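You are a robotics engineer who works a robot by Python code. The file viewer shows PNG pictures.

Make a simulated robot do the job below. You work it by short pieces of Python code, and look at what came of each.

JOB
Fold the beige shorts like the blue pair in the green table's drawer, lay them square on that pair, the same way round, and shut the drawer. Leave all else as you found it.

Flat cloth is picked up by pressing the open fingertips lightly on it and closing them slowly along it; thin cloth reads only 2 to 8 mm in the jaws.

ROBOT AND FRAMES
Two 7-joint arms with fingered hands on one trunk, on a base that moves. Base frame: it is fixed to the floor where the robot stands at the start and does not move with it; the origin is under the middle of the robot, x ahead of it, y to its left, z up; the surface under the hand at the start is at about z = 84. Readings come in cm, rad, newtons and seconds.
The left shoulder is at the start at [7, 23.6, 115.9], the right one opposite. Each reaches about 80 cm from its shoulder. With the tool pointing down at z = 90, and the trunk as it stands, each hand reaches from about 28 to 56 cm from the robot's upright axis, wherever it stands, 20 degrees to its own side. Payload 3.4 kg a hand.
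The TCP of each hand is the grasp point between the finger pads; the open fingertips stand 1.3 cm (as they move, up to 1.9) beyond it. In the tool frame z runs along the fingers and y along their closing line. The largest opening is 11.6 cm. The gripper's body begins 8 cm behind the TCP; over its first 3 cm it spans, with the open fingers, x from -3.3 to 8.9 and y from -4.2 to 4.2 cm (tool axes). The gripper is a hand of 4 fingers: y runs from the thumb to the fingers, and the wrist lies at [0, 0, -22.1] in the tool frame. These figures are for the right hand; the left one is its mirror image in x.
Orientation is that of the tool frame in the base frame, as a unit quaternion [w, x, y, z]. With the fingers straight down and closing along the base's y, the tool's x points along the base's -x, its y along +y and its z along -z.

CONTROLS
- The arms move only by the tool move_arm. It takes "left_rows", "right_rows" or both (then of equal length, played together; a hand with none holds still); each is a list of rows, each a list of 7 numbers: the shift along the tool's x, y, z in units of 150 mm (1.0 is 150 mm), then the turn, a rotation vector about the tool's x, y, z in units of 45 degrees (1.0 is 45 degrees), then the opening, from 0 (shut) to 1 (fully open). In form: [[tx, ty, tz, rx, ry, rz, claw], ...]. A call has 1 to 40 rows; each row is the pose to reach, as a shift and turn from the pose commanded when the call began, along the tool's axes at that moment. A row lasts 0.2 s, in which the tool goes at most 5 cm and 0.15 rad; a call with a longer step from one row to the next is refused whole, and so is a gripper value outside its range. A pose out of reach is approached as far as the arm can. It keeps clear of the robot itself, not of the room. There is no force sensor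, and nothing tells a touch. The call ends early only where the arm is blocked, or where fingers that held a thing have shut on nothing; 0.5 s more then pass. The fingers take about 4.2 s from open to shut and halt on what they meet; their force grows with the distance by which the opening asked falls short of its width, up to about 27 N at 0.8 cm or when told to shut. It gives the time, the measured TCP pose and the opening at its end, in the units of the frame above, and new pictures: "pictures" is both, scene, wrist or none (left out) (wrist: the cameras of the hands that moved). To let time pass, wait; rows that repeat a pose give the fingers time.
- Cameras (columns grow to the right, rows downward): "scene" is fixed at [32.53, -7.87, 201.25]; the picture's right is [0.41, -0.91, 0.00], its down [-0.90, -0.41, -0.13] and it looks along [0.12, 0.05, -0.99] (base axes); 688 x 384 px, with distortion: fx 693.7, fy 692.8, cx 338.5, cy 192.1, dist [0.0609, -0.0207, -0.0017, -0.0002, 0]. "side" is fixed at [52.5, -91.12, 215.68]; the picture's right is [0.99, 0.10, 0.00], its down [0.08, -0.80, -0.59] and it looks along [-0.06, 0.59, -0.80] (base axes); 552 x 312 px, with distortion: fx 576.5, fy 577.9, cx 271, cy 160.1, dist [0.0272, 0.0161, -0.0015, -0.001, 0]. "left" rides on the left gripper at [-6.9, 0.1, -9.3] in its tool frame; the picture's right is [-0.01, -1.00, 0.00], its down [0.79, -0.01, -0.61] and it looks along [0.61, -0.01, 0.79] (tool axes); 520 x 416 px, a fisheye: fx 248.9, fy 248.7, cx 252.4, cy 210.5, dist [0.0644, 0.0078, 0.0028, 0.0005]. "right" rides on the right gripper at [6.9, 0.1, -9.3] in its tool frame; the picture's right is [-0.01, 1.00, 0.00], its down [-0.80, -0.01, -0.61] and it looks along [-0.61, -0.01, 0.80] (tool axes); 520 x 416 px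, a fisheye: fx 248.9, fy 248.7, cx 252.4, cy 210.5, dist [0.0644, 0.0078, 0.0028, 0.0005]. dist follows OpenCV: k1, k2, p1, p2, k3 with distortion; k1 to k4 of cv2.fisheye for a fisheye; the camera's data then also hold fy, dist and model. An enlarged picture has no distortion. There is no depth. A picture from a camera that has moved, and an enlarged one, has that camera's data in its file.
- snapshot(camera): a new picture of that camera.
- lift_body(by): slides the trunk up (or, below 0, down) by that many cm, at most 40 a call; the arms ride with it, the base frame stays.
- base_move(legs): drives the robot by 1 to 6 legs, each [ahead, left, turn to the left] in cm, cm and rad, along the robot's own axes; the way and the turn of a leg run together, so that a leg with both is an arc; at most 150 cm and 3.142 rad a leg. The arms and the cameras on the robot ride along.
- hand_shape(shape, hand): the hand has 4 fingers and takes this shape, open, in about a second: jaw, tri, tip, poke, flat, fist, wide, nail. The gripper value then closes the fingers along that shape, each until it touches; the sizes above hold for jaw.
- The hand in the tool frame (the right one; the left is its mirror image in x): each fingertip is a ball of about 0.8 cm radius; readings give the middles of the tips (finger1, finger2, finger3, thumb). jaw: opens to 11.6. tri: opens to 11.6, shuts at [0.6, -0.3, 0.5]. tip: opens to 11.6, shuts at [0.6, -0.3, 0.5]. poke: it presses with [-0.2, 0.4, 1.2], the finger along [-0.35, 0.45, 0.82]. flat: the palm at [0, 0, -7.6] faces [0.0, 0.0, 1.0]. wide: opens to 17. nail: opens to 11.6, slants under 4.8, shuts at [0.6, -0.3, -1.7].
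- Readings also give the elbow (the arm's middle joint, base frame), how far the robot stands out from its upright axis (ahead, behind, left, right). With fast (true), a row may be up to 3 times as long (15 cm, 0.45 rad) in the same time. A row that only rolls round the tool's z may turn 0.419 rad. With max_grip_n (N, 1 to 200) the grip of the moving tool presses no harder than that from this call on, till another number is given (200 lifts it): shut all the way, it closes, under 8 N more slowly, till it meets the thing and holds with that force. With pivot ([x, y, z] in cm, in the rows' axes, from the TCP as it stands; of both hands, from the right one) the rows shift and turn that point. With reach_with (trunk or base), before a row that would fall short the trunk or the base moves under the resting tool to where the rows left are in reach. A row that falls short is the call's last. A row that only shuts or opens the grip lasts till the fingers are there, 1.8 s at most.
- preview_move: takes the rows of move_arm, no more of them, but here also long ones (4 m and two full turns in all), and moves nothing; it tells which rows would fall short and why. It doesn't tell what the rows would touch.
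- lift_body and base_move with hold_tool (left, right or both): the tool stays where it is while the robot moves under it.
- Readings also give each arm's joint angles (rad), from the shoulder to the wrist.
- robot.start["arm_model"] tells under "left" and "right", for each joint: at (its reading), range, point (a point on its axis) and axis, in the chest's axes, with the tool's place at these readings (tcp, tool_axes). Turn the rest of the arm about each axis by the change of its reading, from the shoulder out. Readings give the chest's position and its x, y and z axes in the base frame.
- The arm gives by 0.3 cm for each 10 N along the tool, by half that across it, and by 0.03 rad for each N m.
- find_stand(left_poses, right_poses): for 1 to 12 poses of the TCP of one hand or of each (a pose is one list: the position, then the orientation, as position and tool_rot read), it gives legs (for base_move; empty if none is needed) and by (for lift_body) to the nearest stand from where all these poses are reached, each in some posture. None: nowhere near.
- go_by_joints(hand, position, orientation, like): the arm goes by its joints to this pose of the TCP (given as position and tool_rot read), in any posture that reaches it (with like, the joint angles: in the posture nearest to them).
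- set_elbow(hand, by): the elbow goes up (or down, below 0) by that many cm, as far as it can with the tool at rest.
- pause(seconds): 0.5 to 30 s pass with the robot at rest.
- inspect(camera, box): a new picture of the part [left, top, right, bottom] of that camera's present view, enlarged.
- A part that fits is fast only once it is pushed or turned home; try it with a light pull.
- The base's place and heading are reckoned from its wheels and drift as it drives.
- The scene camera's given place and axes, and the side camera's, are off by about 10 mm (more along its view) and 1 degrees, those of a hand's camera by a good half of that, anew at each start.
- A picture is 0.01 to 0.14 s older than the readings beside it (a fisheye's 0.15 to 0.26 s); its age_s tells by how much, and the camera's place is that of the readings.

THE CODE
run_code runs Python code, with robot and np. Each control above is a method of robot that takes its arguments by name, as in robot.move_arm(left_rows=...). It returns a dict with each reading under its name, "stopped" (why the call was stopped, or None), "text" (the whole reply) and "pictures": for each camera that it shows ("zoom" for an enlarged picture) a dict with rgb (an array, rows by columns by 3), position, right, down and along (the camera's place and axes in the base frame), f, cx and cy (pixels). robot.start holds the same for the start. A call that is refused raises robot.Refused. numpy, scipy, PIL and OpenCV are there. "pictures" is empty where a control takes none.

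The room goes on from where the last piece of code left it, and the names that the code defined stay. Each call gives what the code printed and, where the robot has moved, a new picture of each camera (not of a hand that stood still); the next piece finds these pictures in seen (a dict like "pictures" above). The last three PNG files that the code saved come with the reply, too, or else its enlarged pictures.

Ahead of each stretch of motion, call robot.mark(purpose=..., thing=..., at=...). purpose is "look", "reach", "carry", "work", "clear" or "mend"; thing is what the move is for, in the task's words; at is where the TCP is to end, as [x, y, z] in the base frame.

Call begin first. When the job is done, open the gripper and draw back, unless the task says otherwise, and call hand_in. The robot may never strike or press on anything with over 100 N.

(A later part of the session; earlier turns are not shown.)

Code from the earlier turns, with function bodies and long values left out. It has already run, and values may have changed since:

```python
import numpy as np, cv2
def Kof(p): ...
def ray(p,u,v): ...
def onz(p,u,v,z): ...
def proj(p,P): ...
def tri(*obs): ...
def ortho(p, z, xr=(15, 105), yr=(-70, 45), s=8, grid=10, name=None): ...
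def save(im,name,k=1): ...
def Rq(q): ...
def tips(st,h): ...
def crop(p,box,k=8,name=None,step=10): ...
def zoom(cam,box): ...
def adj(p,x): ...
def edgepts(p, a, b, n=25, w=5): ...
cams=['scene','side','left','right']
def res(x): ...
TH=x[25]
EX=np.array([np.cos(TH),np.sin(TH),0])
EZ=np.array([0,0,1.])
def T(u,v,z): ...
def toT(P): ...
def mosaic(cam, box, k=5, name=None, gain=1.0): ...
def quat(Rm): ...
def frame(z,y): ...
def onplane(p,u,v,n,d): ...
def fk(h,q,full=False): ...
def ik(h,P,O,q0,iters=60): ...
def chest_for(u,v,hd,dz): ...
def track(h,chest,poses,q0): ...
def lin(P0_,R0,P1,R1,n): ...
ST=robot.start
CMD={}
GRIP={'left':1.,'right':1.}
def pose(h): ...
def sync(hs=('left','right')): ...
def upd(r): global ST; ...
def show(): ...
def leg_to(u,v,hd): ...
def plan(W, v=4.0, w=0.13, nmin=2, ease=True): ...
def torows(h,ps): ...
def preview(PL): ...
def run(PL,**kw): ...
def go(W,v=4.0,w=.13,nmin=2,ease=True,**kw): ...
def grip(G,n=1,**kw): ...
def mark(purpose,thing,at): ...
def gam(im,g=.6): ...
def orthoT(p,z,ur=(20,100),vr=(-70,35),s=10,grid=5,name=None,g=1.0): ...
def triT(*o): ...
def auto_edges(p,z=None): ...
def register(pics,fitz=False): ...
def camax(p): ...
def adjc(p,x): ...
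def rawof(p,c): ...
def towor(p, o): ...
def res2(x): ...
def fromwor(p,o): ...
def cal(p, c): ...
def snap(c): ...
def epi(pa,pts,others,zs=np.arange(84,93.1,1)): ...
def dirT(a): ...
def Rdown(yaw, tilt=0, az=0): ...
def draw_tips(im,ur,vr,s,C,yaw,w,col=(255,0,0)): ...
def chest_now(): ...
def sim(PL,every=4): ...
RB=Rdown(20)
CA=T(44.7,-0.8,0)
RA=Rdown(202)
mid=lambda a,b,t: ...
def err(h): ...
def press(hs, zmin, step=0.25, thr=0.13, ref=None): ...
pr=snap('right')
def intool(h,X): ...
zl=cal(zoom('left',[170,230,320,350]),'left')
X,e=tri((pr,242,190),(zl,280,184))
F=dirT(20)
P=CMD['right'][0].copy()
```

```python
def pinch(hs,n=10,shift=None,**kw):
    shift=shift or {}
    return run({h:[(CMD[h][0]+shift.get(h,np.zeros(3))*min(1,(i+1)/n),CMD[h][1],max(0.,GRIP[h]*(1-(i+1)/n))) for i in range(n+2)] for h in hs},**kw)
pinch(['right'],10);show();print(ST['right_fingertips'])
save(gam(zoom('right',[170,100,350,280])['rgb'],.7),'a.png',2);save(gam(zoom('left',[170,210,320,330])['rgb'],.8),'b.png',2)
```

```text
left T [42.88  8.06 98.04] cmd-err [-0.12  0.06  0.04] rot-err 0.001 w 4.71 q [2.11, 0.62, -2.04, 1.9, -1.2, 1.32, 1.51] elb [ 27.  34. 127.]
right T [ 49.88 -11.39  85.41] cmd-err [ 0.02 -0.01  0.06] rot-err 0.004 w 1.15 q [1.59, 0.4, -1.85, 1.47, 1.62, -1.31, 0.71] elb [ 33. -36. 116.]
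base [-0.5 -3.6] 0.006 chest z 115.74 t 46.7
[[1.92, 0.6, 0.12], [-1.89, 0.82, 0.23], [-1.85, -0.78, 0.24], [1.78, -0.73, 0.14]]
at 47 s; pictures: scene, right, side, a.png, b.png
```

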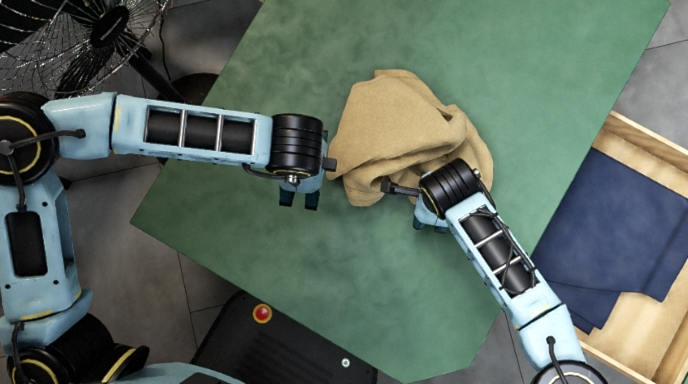

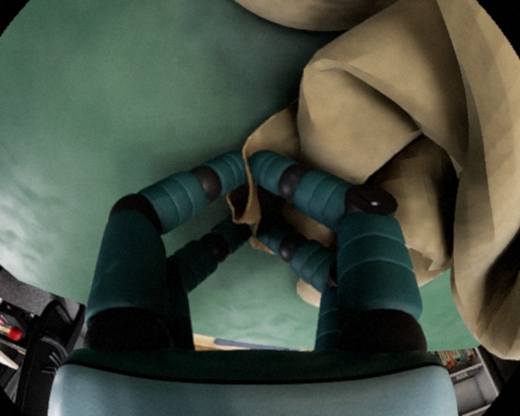

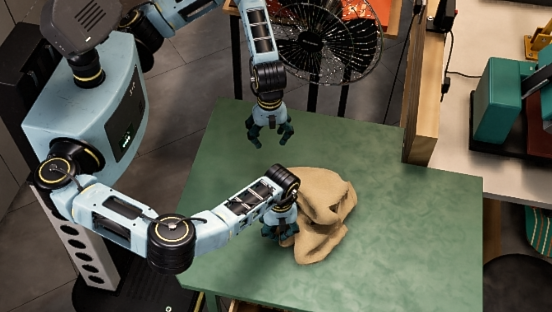

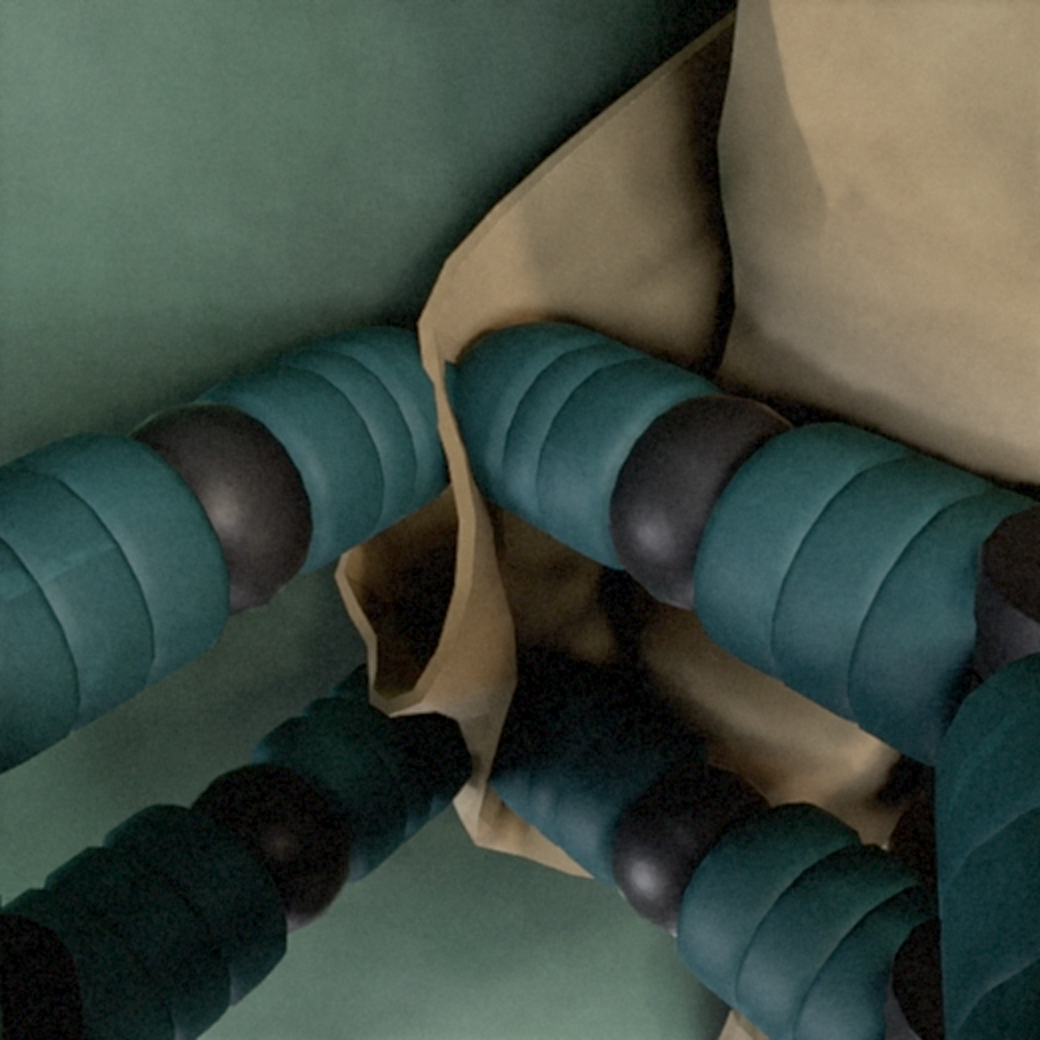

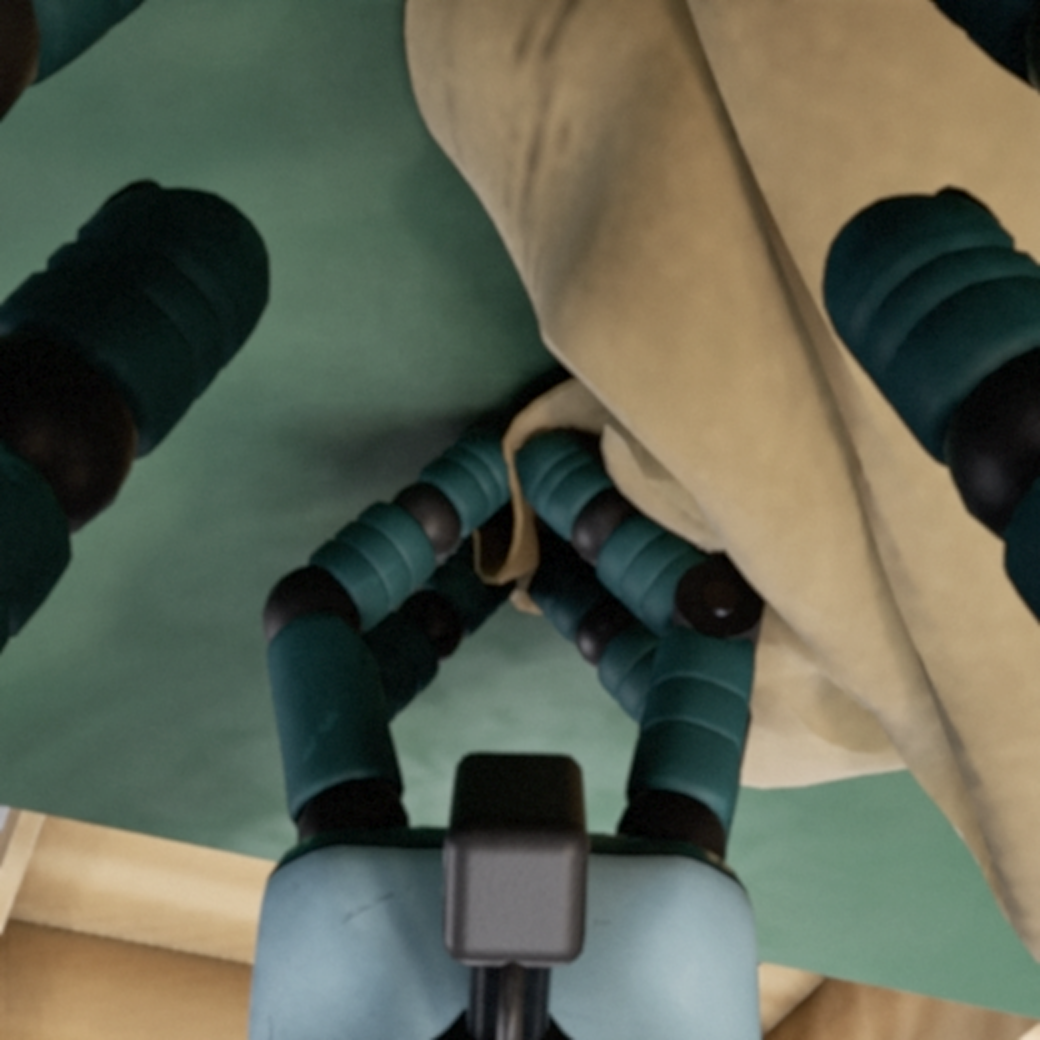

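```python
FA=dirT(22)
mark('reach',"the beige shorts' other waistband corner",CA+85.4*EZ)
PL=plan({'right':[(T(47.5,-15.5,87),Rdown(28),0.),(T(46,-19,87.5),Rdown(35),0.)],'left':[(T(42,3,94),RA,.42),(CA-3.2*FA+88.5*EZ,RA,.42)]},v=2.0)
run(PL,pictures='wrist');show()
pl=snap('left');save(gam(pl['rgb'],.8),'a.png',2);save(gam(snap('right')['rgb'],.8),'b.png',2)
```

```text
left T [41.65 -2.02 88.53] cmd-err [-0.08 -0.02  0.03] rot-err 0.003 w 4.83 q [1.89, 0.27, -2.06, 1.75, -1.31, 1.13, 1.74] elb [ 32.  25. 123.]
right T [ 46.06 -19.15  87.49] cmd-err [ 0.06 -0.15 -0.01] rot-err 0.001 w 1.1 q [1.68, 0.72, -1.89, 1.79, 1.6, -1.32, 0.45] elb [ 29. -43. 117.]
base [-0.5 -3.6] 0.006 chest z 115.68 t 49.1
at 49 s; pictures: scene, right, left, side, a.png, b.png
```

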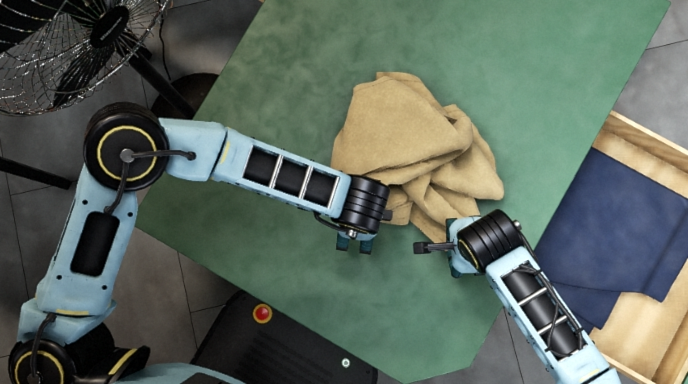

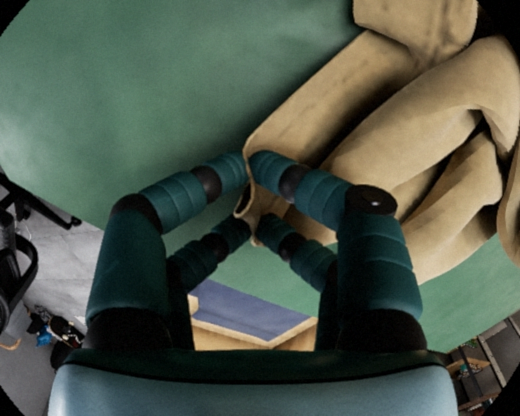

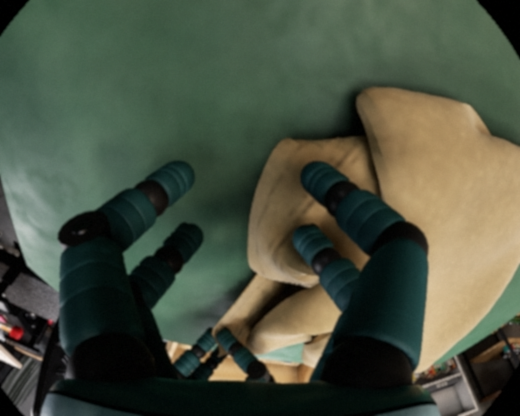

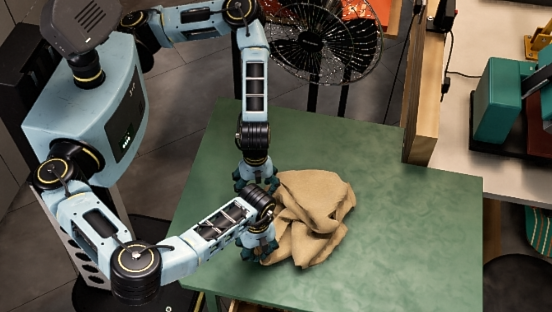

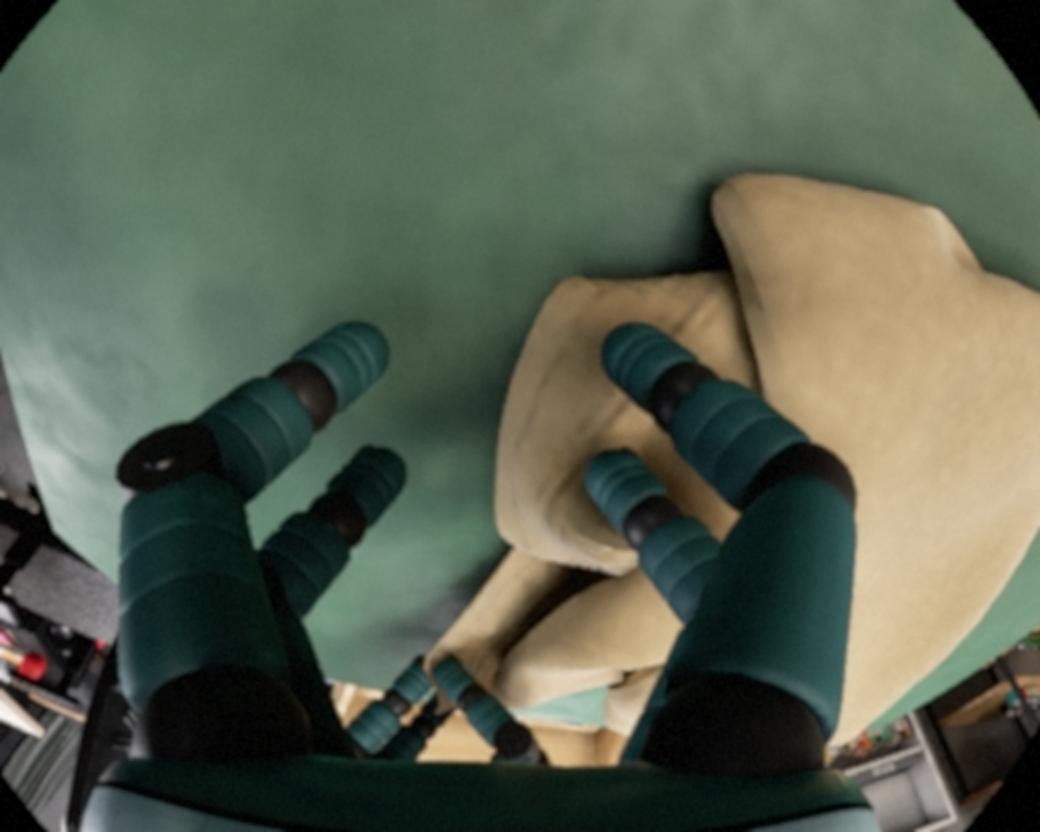

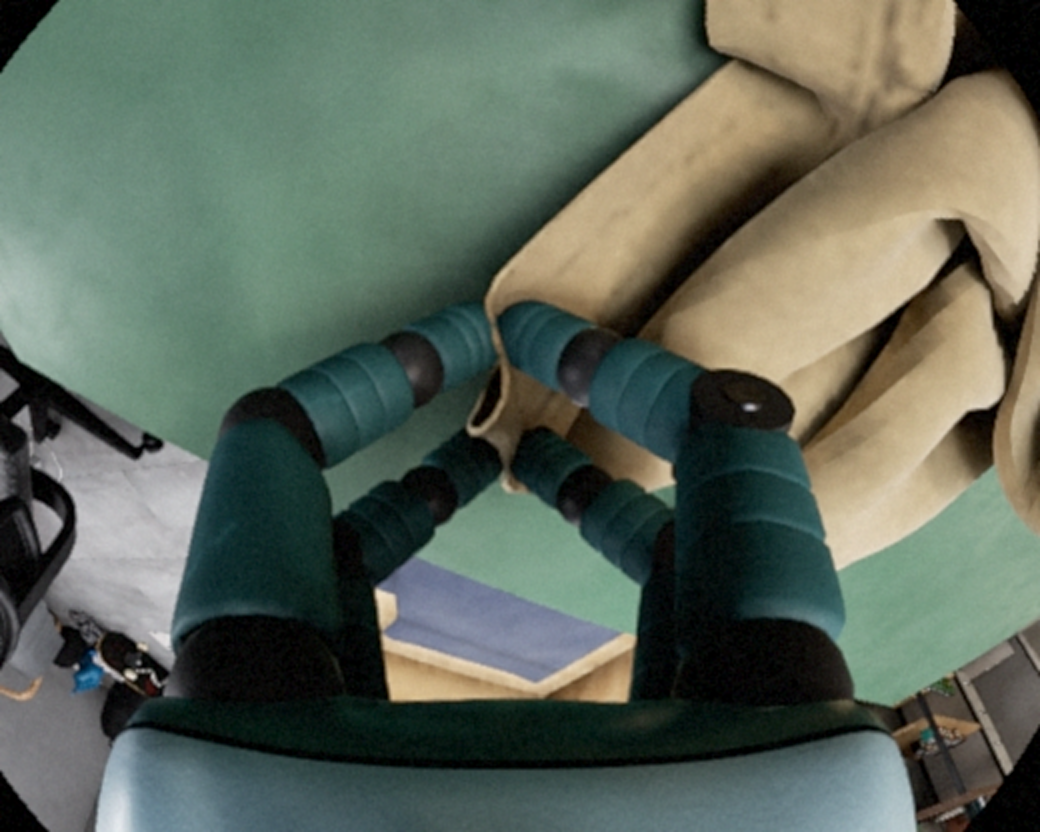

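```python
ur,vr=(36,56),(-12,10)
im=orthoT(pl,84.6,ur,vr,40,grid=2)
for uv in [(288,139),(262,175),(249,225),(250,262),(325,139),(363,136)]: print(uv,toT(onz(pl,*uv,84.5)).round(1),toT(onz(pl,*uv,86.5)).round(1))
CA=T(43.6,-0.9,0);draw_tips(im,ur,vr,40,CA,8,4.8,(0,0,255));save(im,'a.png')
MS=mosaic('side',[250,165,330,235],8,'b.png')
```

```text
(288, 139) [42.6  1.  84.5] [42.   1.6 86.5]
(262, 175) [42.2 -1.7 84.5] [41.7 -0.8 86.5]
(249, 225) [42.9 -5.8 84.5] [42.3 -4.2 86.5]
(250, 262) [44.5 -9.4 84.5] [43.7 -7.3 86.5]
(325, 139) [44.5  1.9 84.5] [43.7  2.3 86.5]
(363, 136) [46.5  3.1 84.5] [45.4  3.4 86.5]
at 49 s; pictures: a.png, b.png
```

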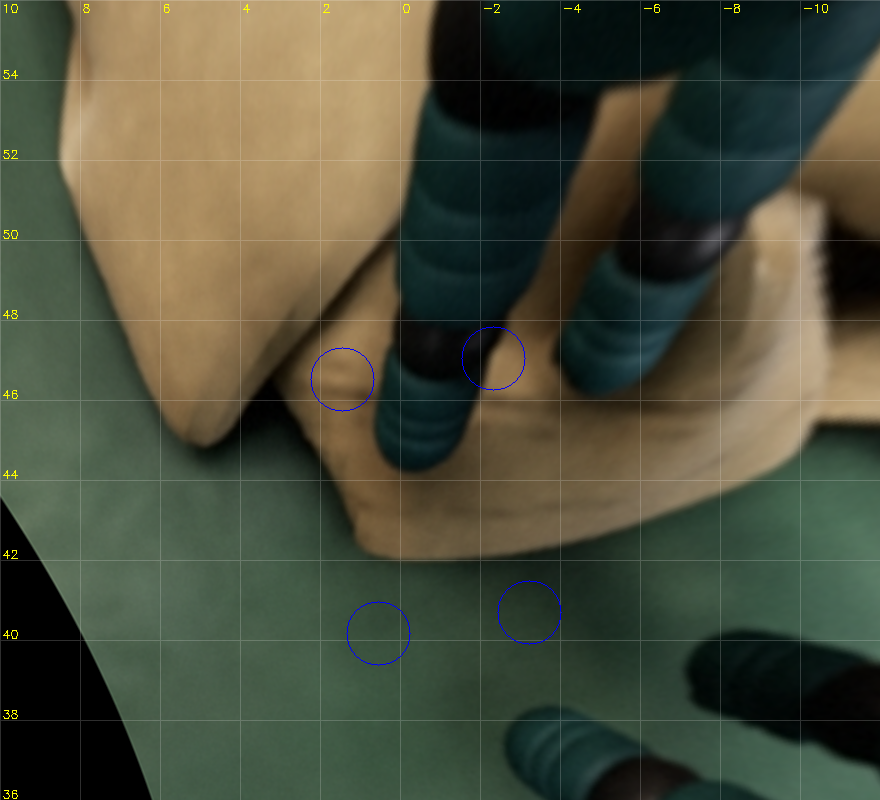

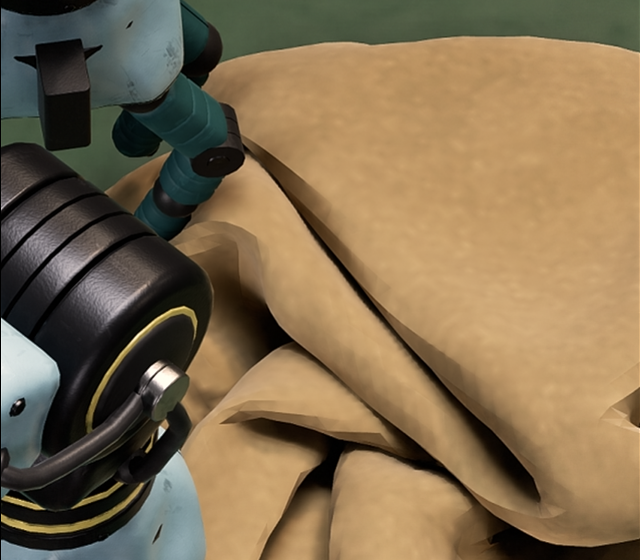

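```python
CA=T(43.1,-1.5,0);RA=Rdown(186)
mark('reach',"the beige shorts' other waistband corner",CA+85.4*EZ)
go({'left':[(CA-.4*EX+86.8*EZ,RA,.39),(CA+85.35*EZ,RA,.39)]},v=1.0);print(err('left'))
press(['left'],84.7)
save(gam(snap('left')['rgb'],.8),'a.png',2)
```

```text
[-0.092 -0.007  0.31 ]
at 51 s; pictures: scene, left, side, a.png
```

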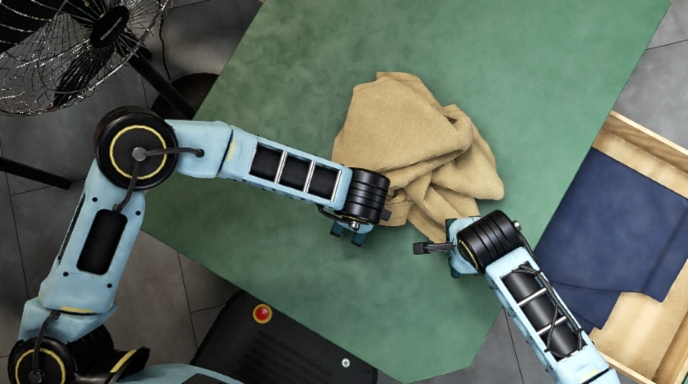

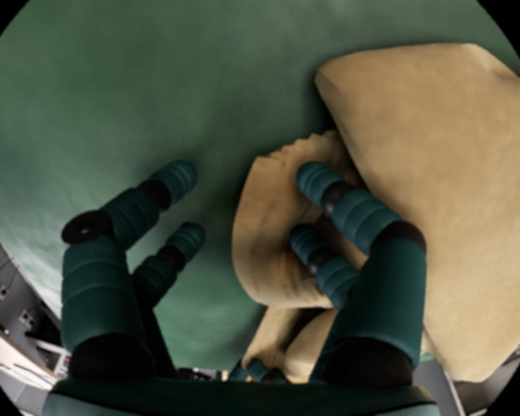

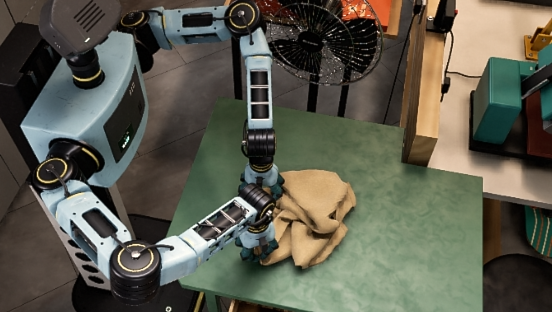

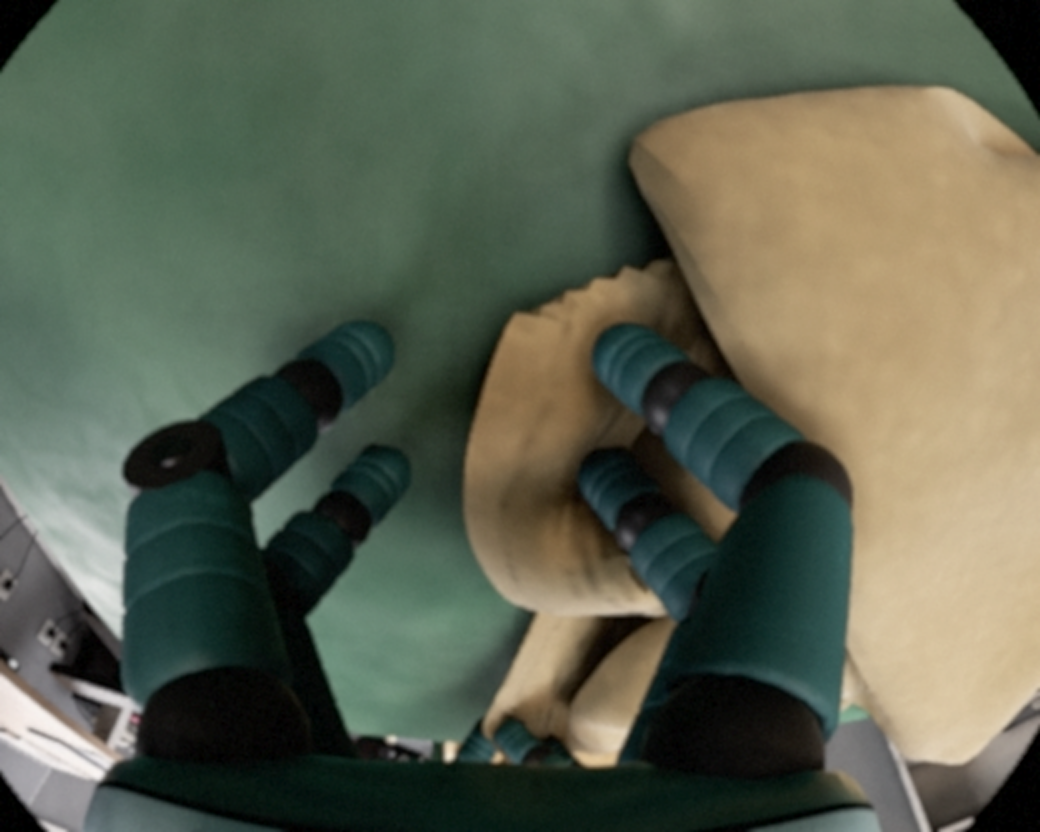

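```python
pinch(['left'],10);show();print(ST['left_fingertips'])
save(gam(zoom('left',[160,110,350,300])['rgb'],.7),'a.png',2)
```

```text
left T [43.08 -1.53 85.5 ] cmd-err [-0.02 -0.03  0.15] rot-err 0.004 w 1.56 q [1.81, 0.26, -2.08, 1.68, -1.37, 1.11, 1.42] elb [ 33.  24. 121.]
right T [ 46.03 -19.14  87.48] cmd-err [ 0.03 -0.14 -0.02] rot-err 0.001 w 1.1 q [1.68, 0.72, -1.89, 1.79, 1.6, -1.32, 0.45] elb [ 29. -43. 117.]
base [-0.5 -3.6] 0.006 chest z 115.68 t 54.4
[[-1.87, 0.53, 0.01], [1.95, 0.81, 0.15], [1.86, -0.84, 0.13], [-1.72, -1.01, 0.12]]
at 54 s; pictures: scene, left, side, a.png
```

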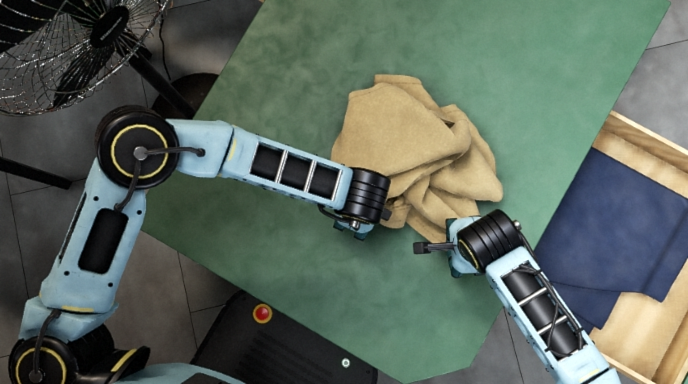

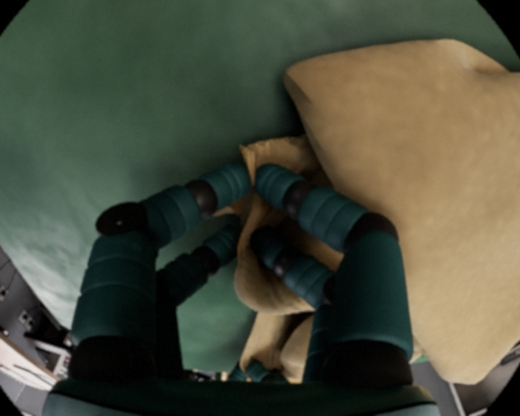

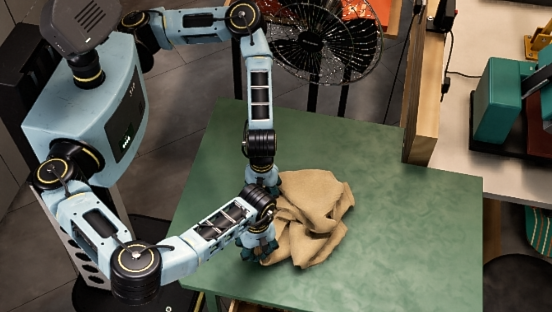

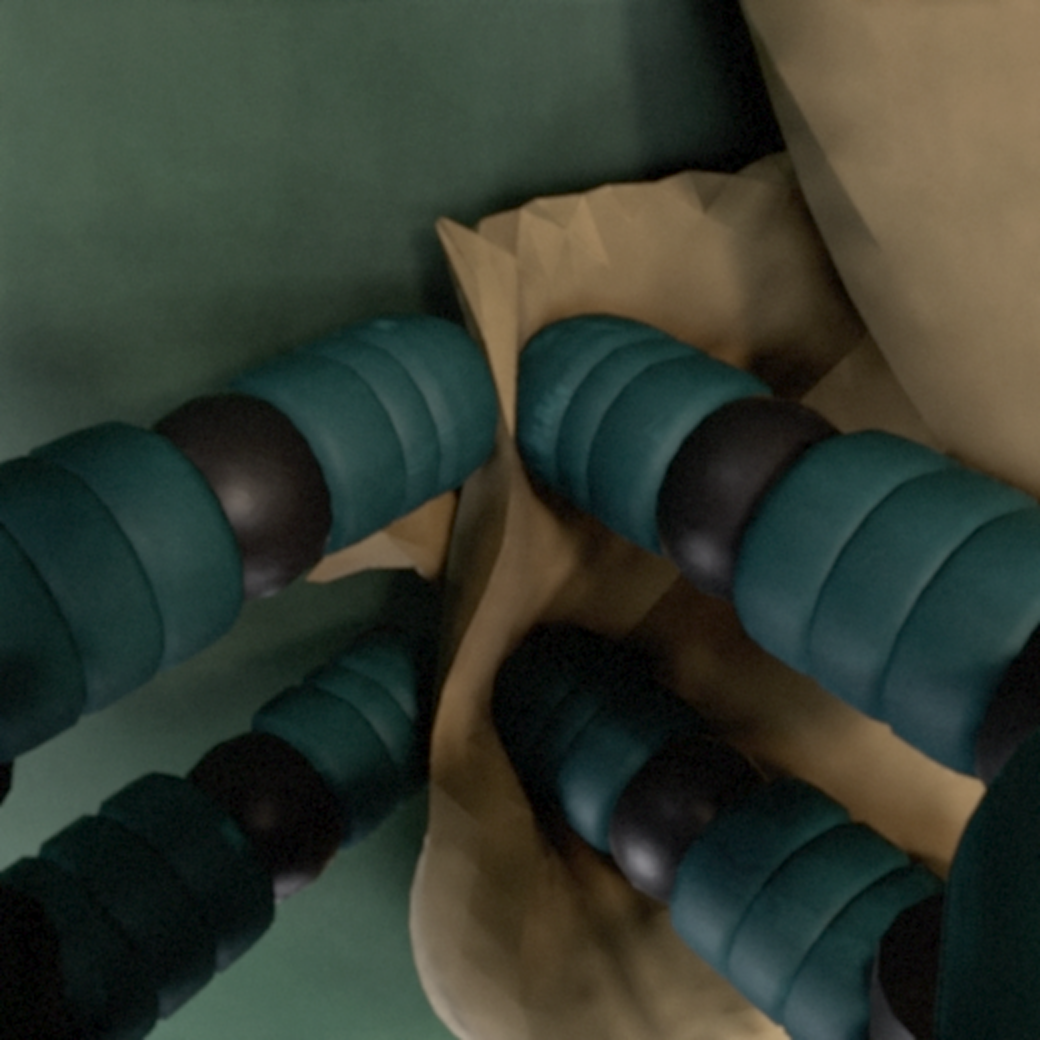

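```python
PL=plan({'left':[(T(43,1,92),Rdown(184,4,0),0.),(T(46,8,106),Rdown(182,18,0),0.),(T(50,11,118),Rdown(180,35,0),0.)],
         'right':[(T(45,-18,93),Rdown(35,4,20),0.),(T(46,-17,106),Rdown(30,18,20),0.),(T(50,-16.5,118),Rdown(25,35,20),0.)]},v=3.0)
sim(PL);preview(PL)
mark('work','the beige shorts',T(50,-2.5,118))
run(PL,pictures='wrist');show()
MS=mosaic('side',[190,60,390,280],4,'a.png')
```

```text
left 3 [43.  2. 94.] [ 2.02  0.44 -2.03  1.88 -1.36  1.2   1.4 ] err 0.0 elb [ 30.  29. 126.] 39
left 7 [ 45.   7. 104.] [ 2.23  0.65 -1.97  1.98 -1.36  1.3   1.28] err 0.0 elb [ 26.  34. 129.] 36
left 11 [ 49.  10. 115.] [ 2.4   0.75 -1.91  1.95 -1.42  1.37  1.16] err 0.0 elb [ 22.  36. 131.] 37
left 13 [ 50.  11. 118.] [ 2.43  0.75 -1.89  1.91 -1.44  1.37  1.11] err 0.02 elb [ 21.  37. 132.] 38
right 3 [ 45. -18.  95.] [ 1.81  0.78 -1.81  1.94  1.63 -1.37  0.55] err 0.0 elb [ 27. -45. 120.] 37
right 7 [ 46. -17. 104.] [ 1.96  0.84 -1.69  2.01  1.68 -1.42  0.64] err 0.0 elb [ 26. -46. 123.] 36
right 11 [ 49. -17. 115.] [ 2.1   0.86 -1.58  1.96  1.67 -1.42  0.68] err 0.0 elb [ 24. -46. 126.] 37
right 13 [ 50. -16. 118.] [ 2.13  0.85 -1.55  1.91  1.65 -1.41  0.68] err 0.02 elb [ 24. -46. 126.] 38
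every row is in reach
left fingertips at the last pose, as now bent (base frame): [[50.7, 6.8, 117.8], [50.1, 3.1, 117.4], [51.4, 2.9, 118.3], [51.9, 6.6, 118.5]]
right fingertips at the last pose, as now bent (base frame): [[47.5, -20.5, 118.1], [48.8, -24.1, 118.3], [47.7, -24.5, 117.4], [46.6, -21.0, 117.2]]
left T [ 49.82  10.28 118.02] cmd-err [-0.18 -0.72  0.02] rot-err 0.012 w 1.38 q [2.44, 0.75, -1.88, 1.92, -1.44, 1.37, 1.13] elb [ 21.  36. 132.]
right T [ 49.91 -15.73 118.02] cmd-err [-0.09  0.77  0.02] rot-err 0.019 w 1.01 q [2.12, 0.84, -1.53, 1.92, 1.66, -1.4, 0.7] elb [ 24. -46. 126.]
base [-0.5 -3.6] 0.006 chest z 115.81 t 57.9
at 59 s; pictures: scene, right, left, side, a.png
```

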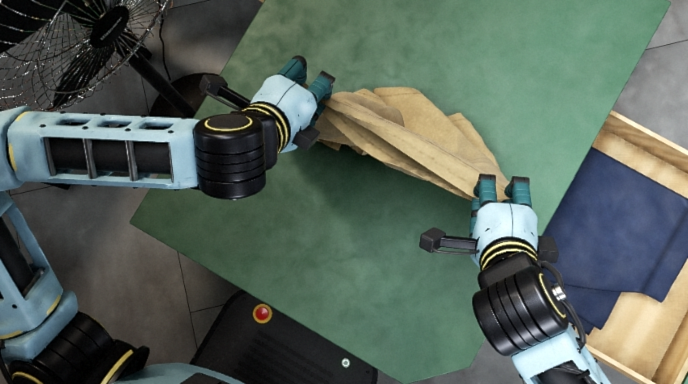

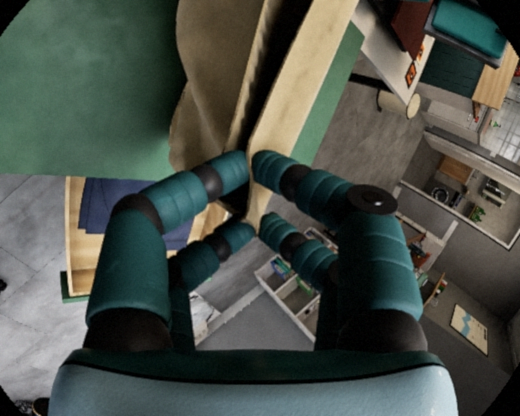

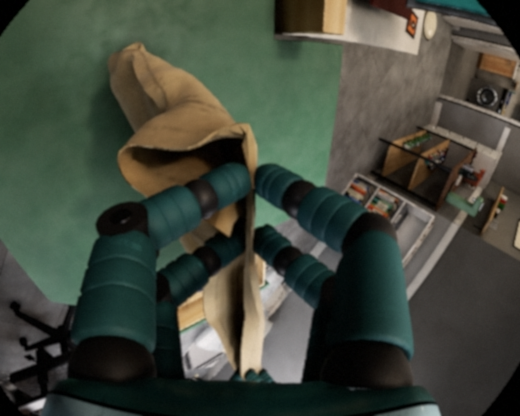

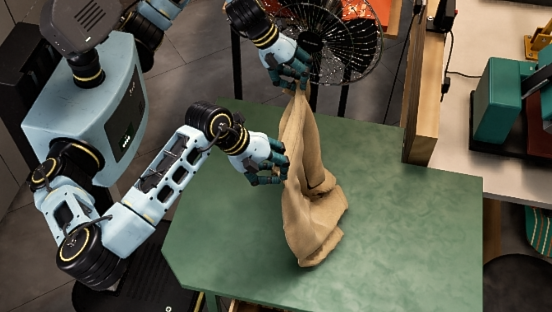

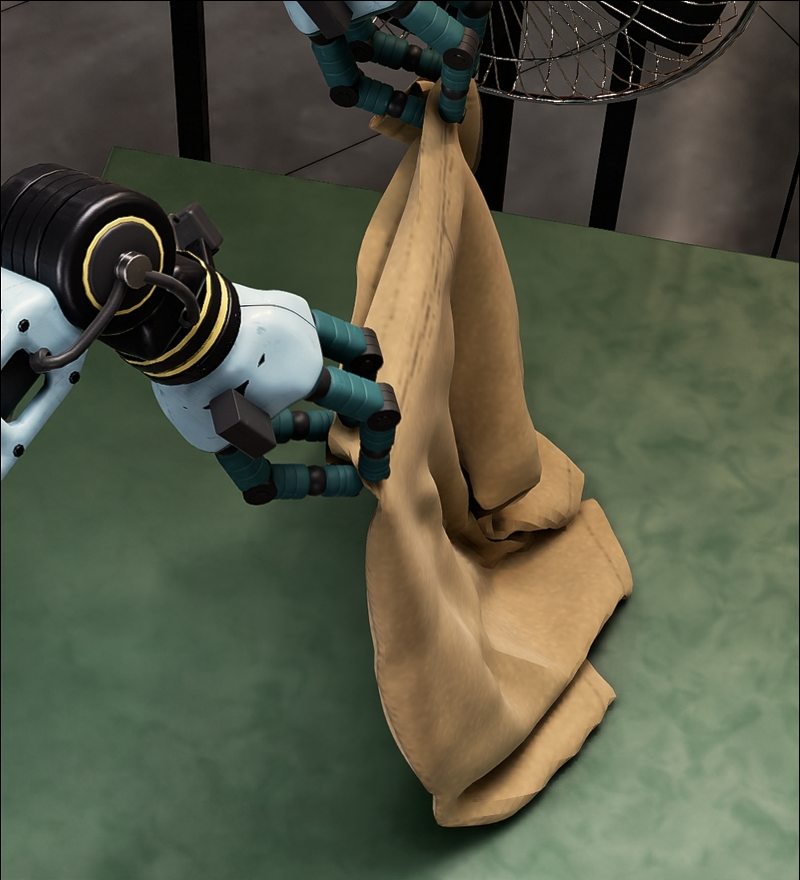

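```python
PL=plan({'left':[(T(50.3,9.6,119.5),Rdown(180,36,0),0.),(T(54,9.0,128),Rdown(180,48,0),0.),(T(57,8.5,137),Rdown(180,58,0),0.)],
         'right':[(T(50.3,-15.5,119.5),Rdown(25,36,20),0.),(T(54,-15.8,128),Rdown(22,48,15),0.),(T(57,-16.3,137),Rdown(20,58,15),0.)]},v=2.5)
sim(PL);preview(PL)
mark('work','the beige shorts',T(57,-4,137))
run(PL,pictures='wrist');show()
MS=mosaic('side',[210,0,400,270],4,'a.png');save(gam(snap('left')['rgb'],.8),'b.png',2)
```

```text
left 3 [ 53.   9. 125.] [ 2.48  0.65 -1.84  1.76 -1.49  1.37  1.09] err 0.0 elb [ 21.  34. 134.] 41
left 7 [ 56.   9. 134.] [ 2.52  0.54 -1.81  1.53 -1.56  1.33  0.98] err 0.0 elb [ 21.  32. 136.] 46
left 9 [ 57.   8. 137.] [ 2.53  0.5  -1.8   1.44 -1.58  1.32  0.94] err 0.02 elb [ 21.  31. 136.] 47
right 3 [ 53. -16. 125.] [ 2.19  0.76 -1.5   1.78  1.58 -1.4   0.68] err 0.0 elb [ 24. -44. 129.] 41
right 7 [ 56. -16. 134.] [ 2.26  0.68 -1.46  1.56  1.51 -1.35  0.61] err 0.0 elb [ 24. -42. 131.] 45
right 9 [ 57. -16. 137.] [ 2.28  0.65 -1.45  1.48  1.5  -1.33  0.58] err 0.02 elb [ 24. -42. 131.] 47
every row is in reach
left fingertips at the last pose, as now bent (base frame): [[57.5, 3.5, 136.6], [56.9, -0.3, 136.3], [57.9, -0.4, 137.7], [58.3, 3.3, 137.8]]
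right fingertips at the last pose, as now bent (base frame): [[54.5, -21.2, 137.2], [55.6, -24.9, 137.6], [54.7, -25.1, 136.4], [54.0, -21.5, 136.0]]
left T [ 56.86   8.45 137.08] cmd-err [-0.14 -0.05  0.08] rot-err 0.004 w 1.36 q [2.55, 0.51, -1.8, 1.45, -1.57, 1.32, 0.94] elb [ 21.  31. 136.]
right T [ 56.96 -16.29 137.04] cmd-err [-0.04  0.01  0.04] rot-err 0.003 w 1.01 q [2.29, 0.65, -1.45, 1.48, 1.5, -1.34, 0.58] elb [ 24. -42. 132.]
base [-0.5 -3.6] 0.006 chest z 115.79 t 61.2
at 63 s; pictures: scene, right, left, side, a.png, b.png
```

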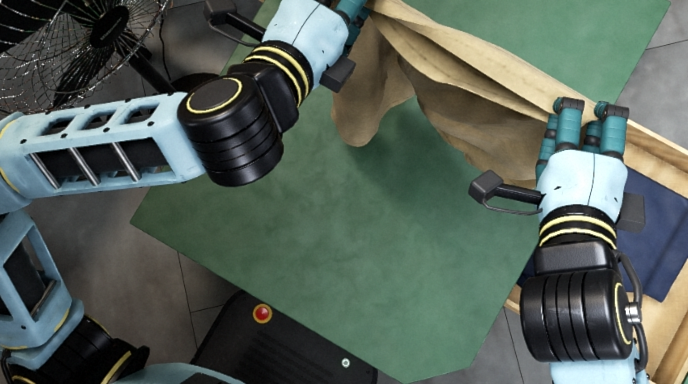

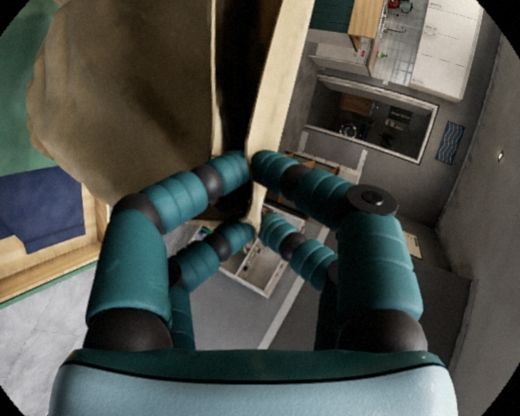

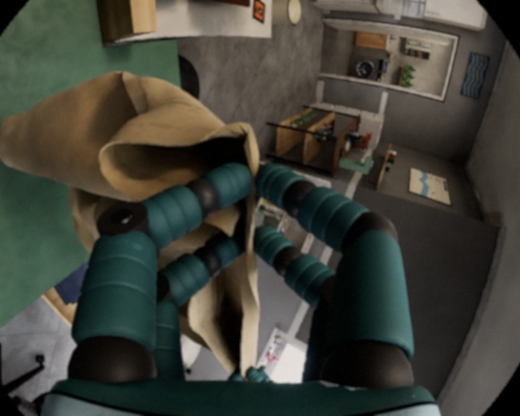

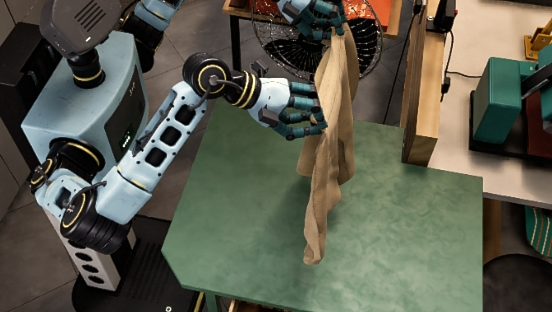

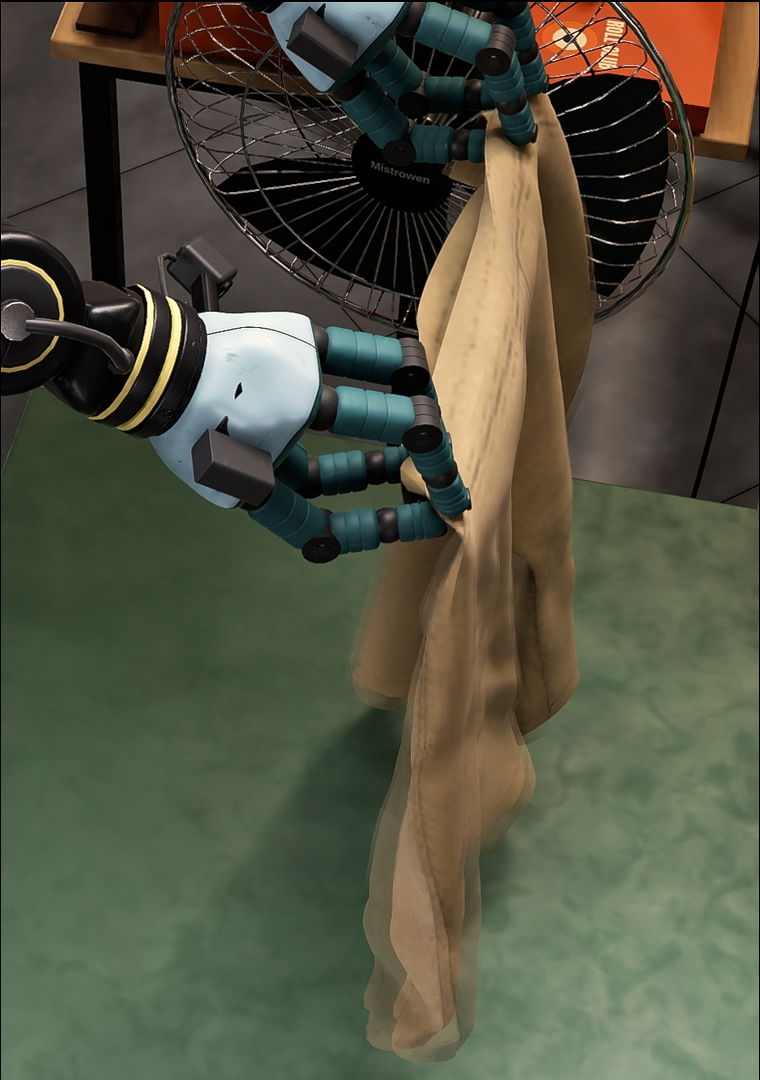

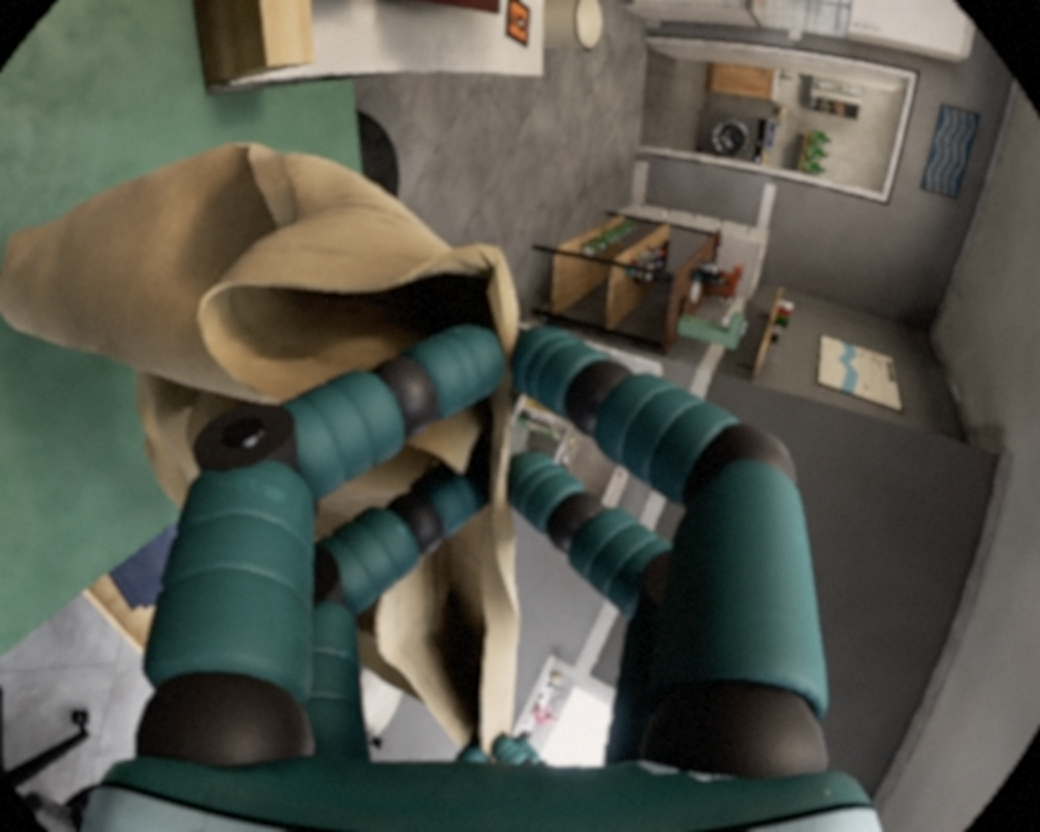

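```python
P4={c:snap(c) for c in cams}
MS=mosaic('side',[210,0,400,280],4,'a.png');MC=mosaic('scene',[310,0,580,200],4,'b.png')
for u0 in (-10,):
    ch=chest_for(u0,-3.6,TH,0)
    for h,vv,yaw,az in (('left',9.3,180,0),('right',-15.5,20,15)):
        P,Rm=pose(h);P=P+(u0+.5)*EX
        poses=lin(P,Rm,T(25,vv,134),Rdown(yaw,48,az+(-15 if h=='left' else 10)),8)+lin(T(25,vv,134),Rdown(yaw,48,az),T(66,vv,87),Rdown(yaw,60,az),10)
        o=track(h,ch,poses,ST[h+'_joint angles'])
        for i in (3,7,10,13,17): q,e,el,d=o[i];print(h,toT(poses[i][0]).round(0),q.round(2),round(e,2),toT(el).round(0),round(d))
```

```text
left [ 36.   9. 136.] [ 2.67  0.72 -1.71  1.79 -1.39  1.45  1.1 ] 0.0 [  8.  36. 136.] 41
left [ 25.   9. 134.] [ 2.79  0.89 -1.57  2.02 -1.13  1.56  1.24] 0.0 [  4.  40. 134.] 36
left [ 37.   9. 120.] [ 2.55  0.8  -1.9   2.22 -1.69  1.32  1.42] 0.01 [  9.  38. 133.] 31
left [ 50.   9. 106.] [ 2.18  0.64 -2.16  2.   -2.25  1.03  1.65] 0.01 [ 17.  35. 128.] 36
left [66.  9. 87.] [ 1.53  0.2  -2.23  0.95 -2.63  0.56  1.79] 0.0 [ 24.  23. 113.] 54
right [ 36. -16. 136.] [ 2.37  0.82 -1.36  1.81  1.69 -1.5   0.77] 0.0 [ 11. -45. 131.] 40
right [ 25. -16. 134.] [ 2.47  0.92 -1.24  2.02  1.95 -1.62  0.96] 0.0 [  8. -47. 131.] 36
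right [ 37. -16. 120.] [ 2.18  0.98 -1.53  2.25  1.4  -1.32  1.01] 0.01 [ 12. -48. 126.] 30
right [ 50. -16. 106.] [ 1.83  0.87 -1.79  2.02  0.85 -0.95  1.1 ] 0.01 [ 16. -46. 121.] 36
right [ 66. -16.  87.] [ 1.37  0.36 -1.86  0.96  0.49 -0.34  1.2 ] 0.01 [ 23. -34. 110.] 54
at 67 s; pictures: a.png, b.png
```

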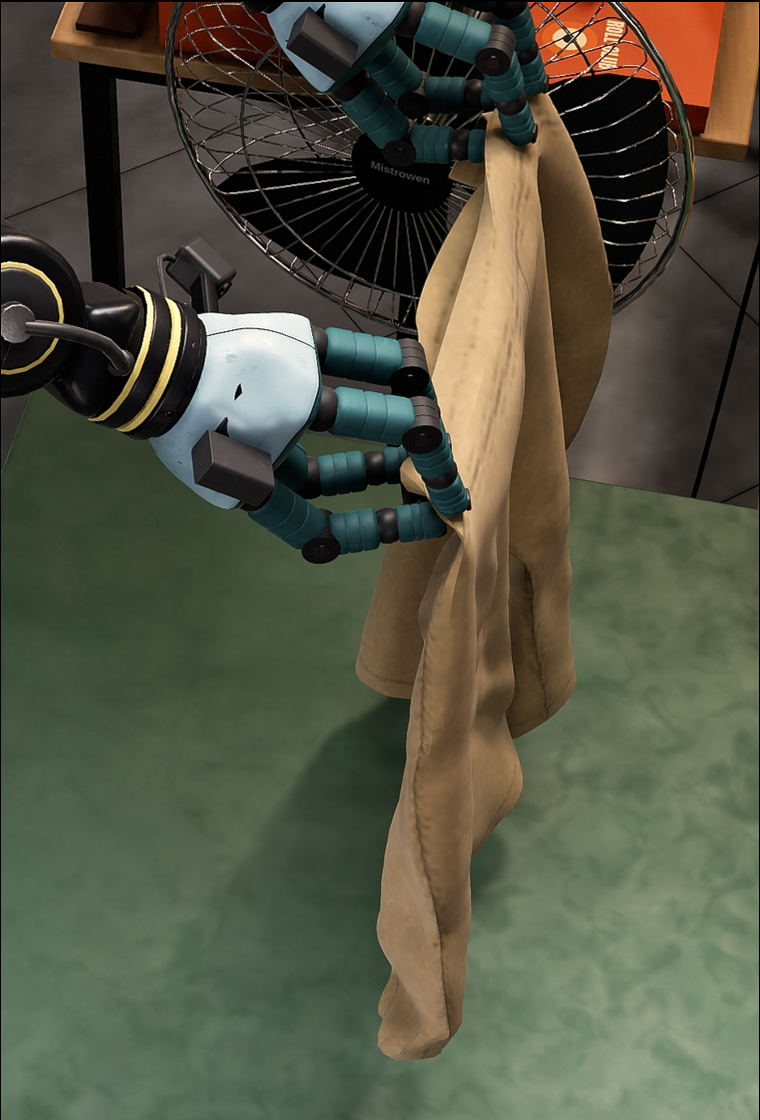

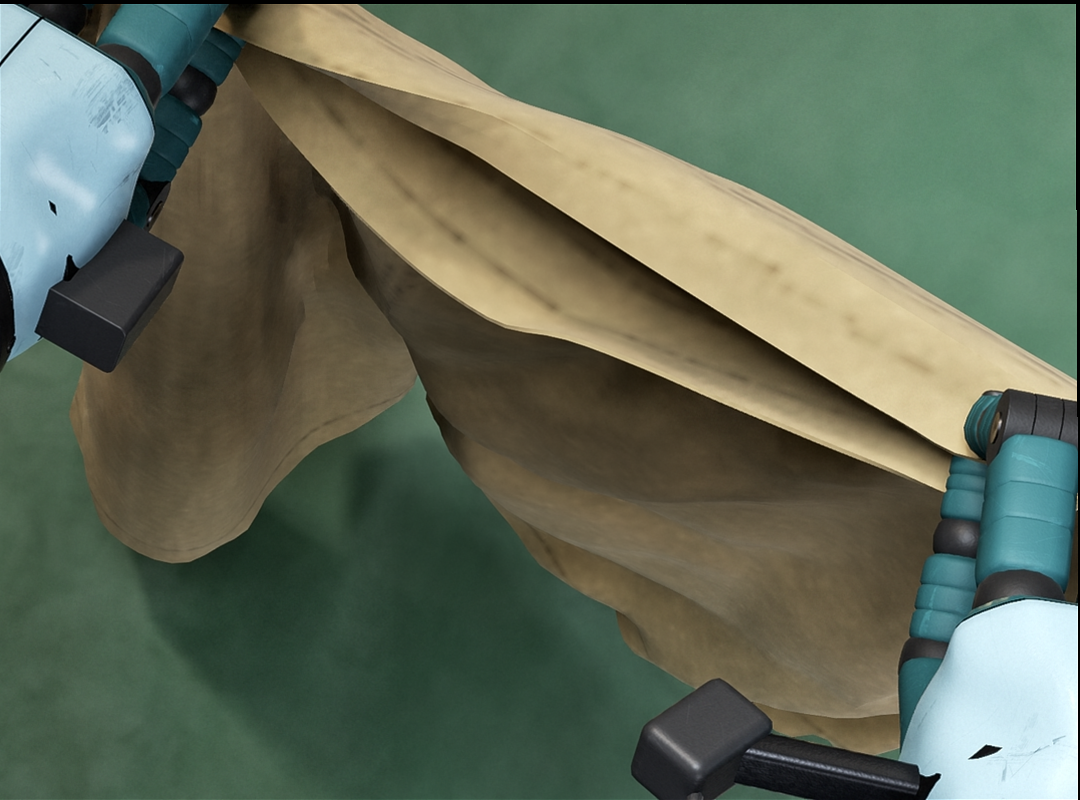

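```python
print('left hem near',triT((MC,175,562),(MS,362,685)))
print('left hem near 2',triT((MC,250,528),(MS,400,698)))
print('right hem',[toT(onplane(MS,410,1058,EX,uu)).round(1) for uu in (54,56,58)])
print('right hem (right cam)',triT((P4['right'],29,125),(MS,400,1055)))
print('A true',triT((P4['left'],101,155),(MS,449,178)))
print('hip bulge',triT((P4['left'],123,72),(MS,612,300)))
zl=cal(zoom('left',[0,40,300,340]),'left');save(gam(zl['rgb'],.7),'a.png',2)
```

```text
left hem near ([52.05, 5.2, 90.12], 0.06)
left hem near 2 ([54.67, 3.19, 92.15], 0.27)
right hem [array([  54. ,  104.1, -159.9]), array([ 56. ,  63.4, -78.5]), array([58. , 22.6,  3. ])]
right hem (right cam) ([59.31, -20.18, 88.55], 0.18)
A true ([53.76, 11.32, 129.86], 0.01)
hip bulge ([63.08, 14.62, 119.02], 0.69)
at 67 s; pictures: a.png
```

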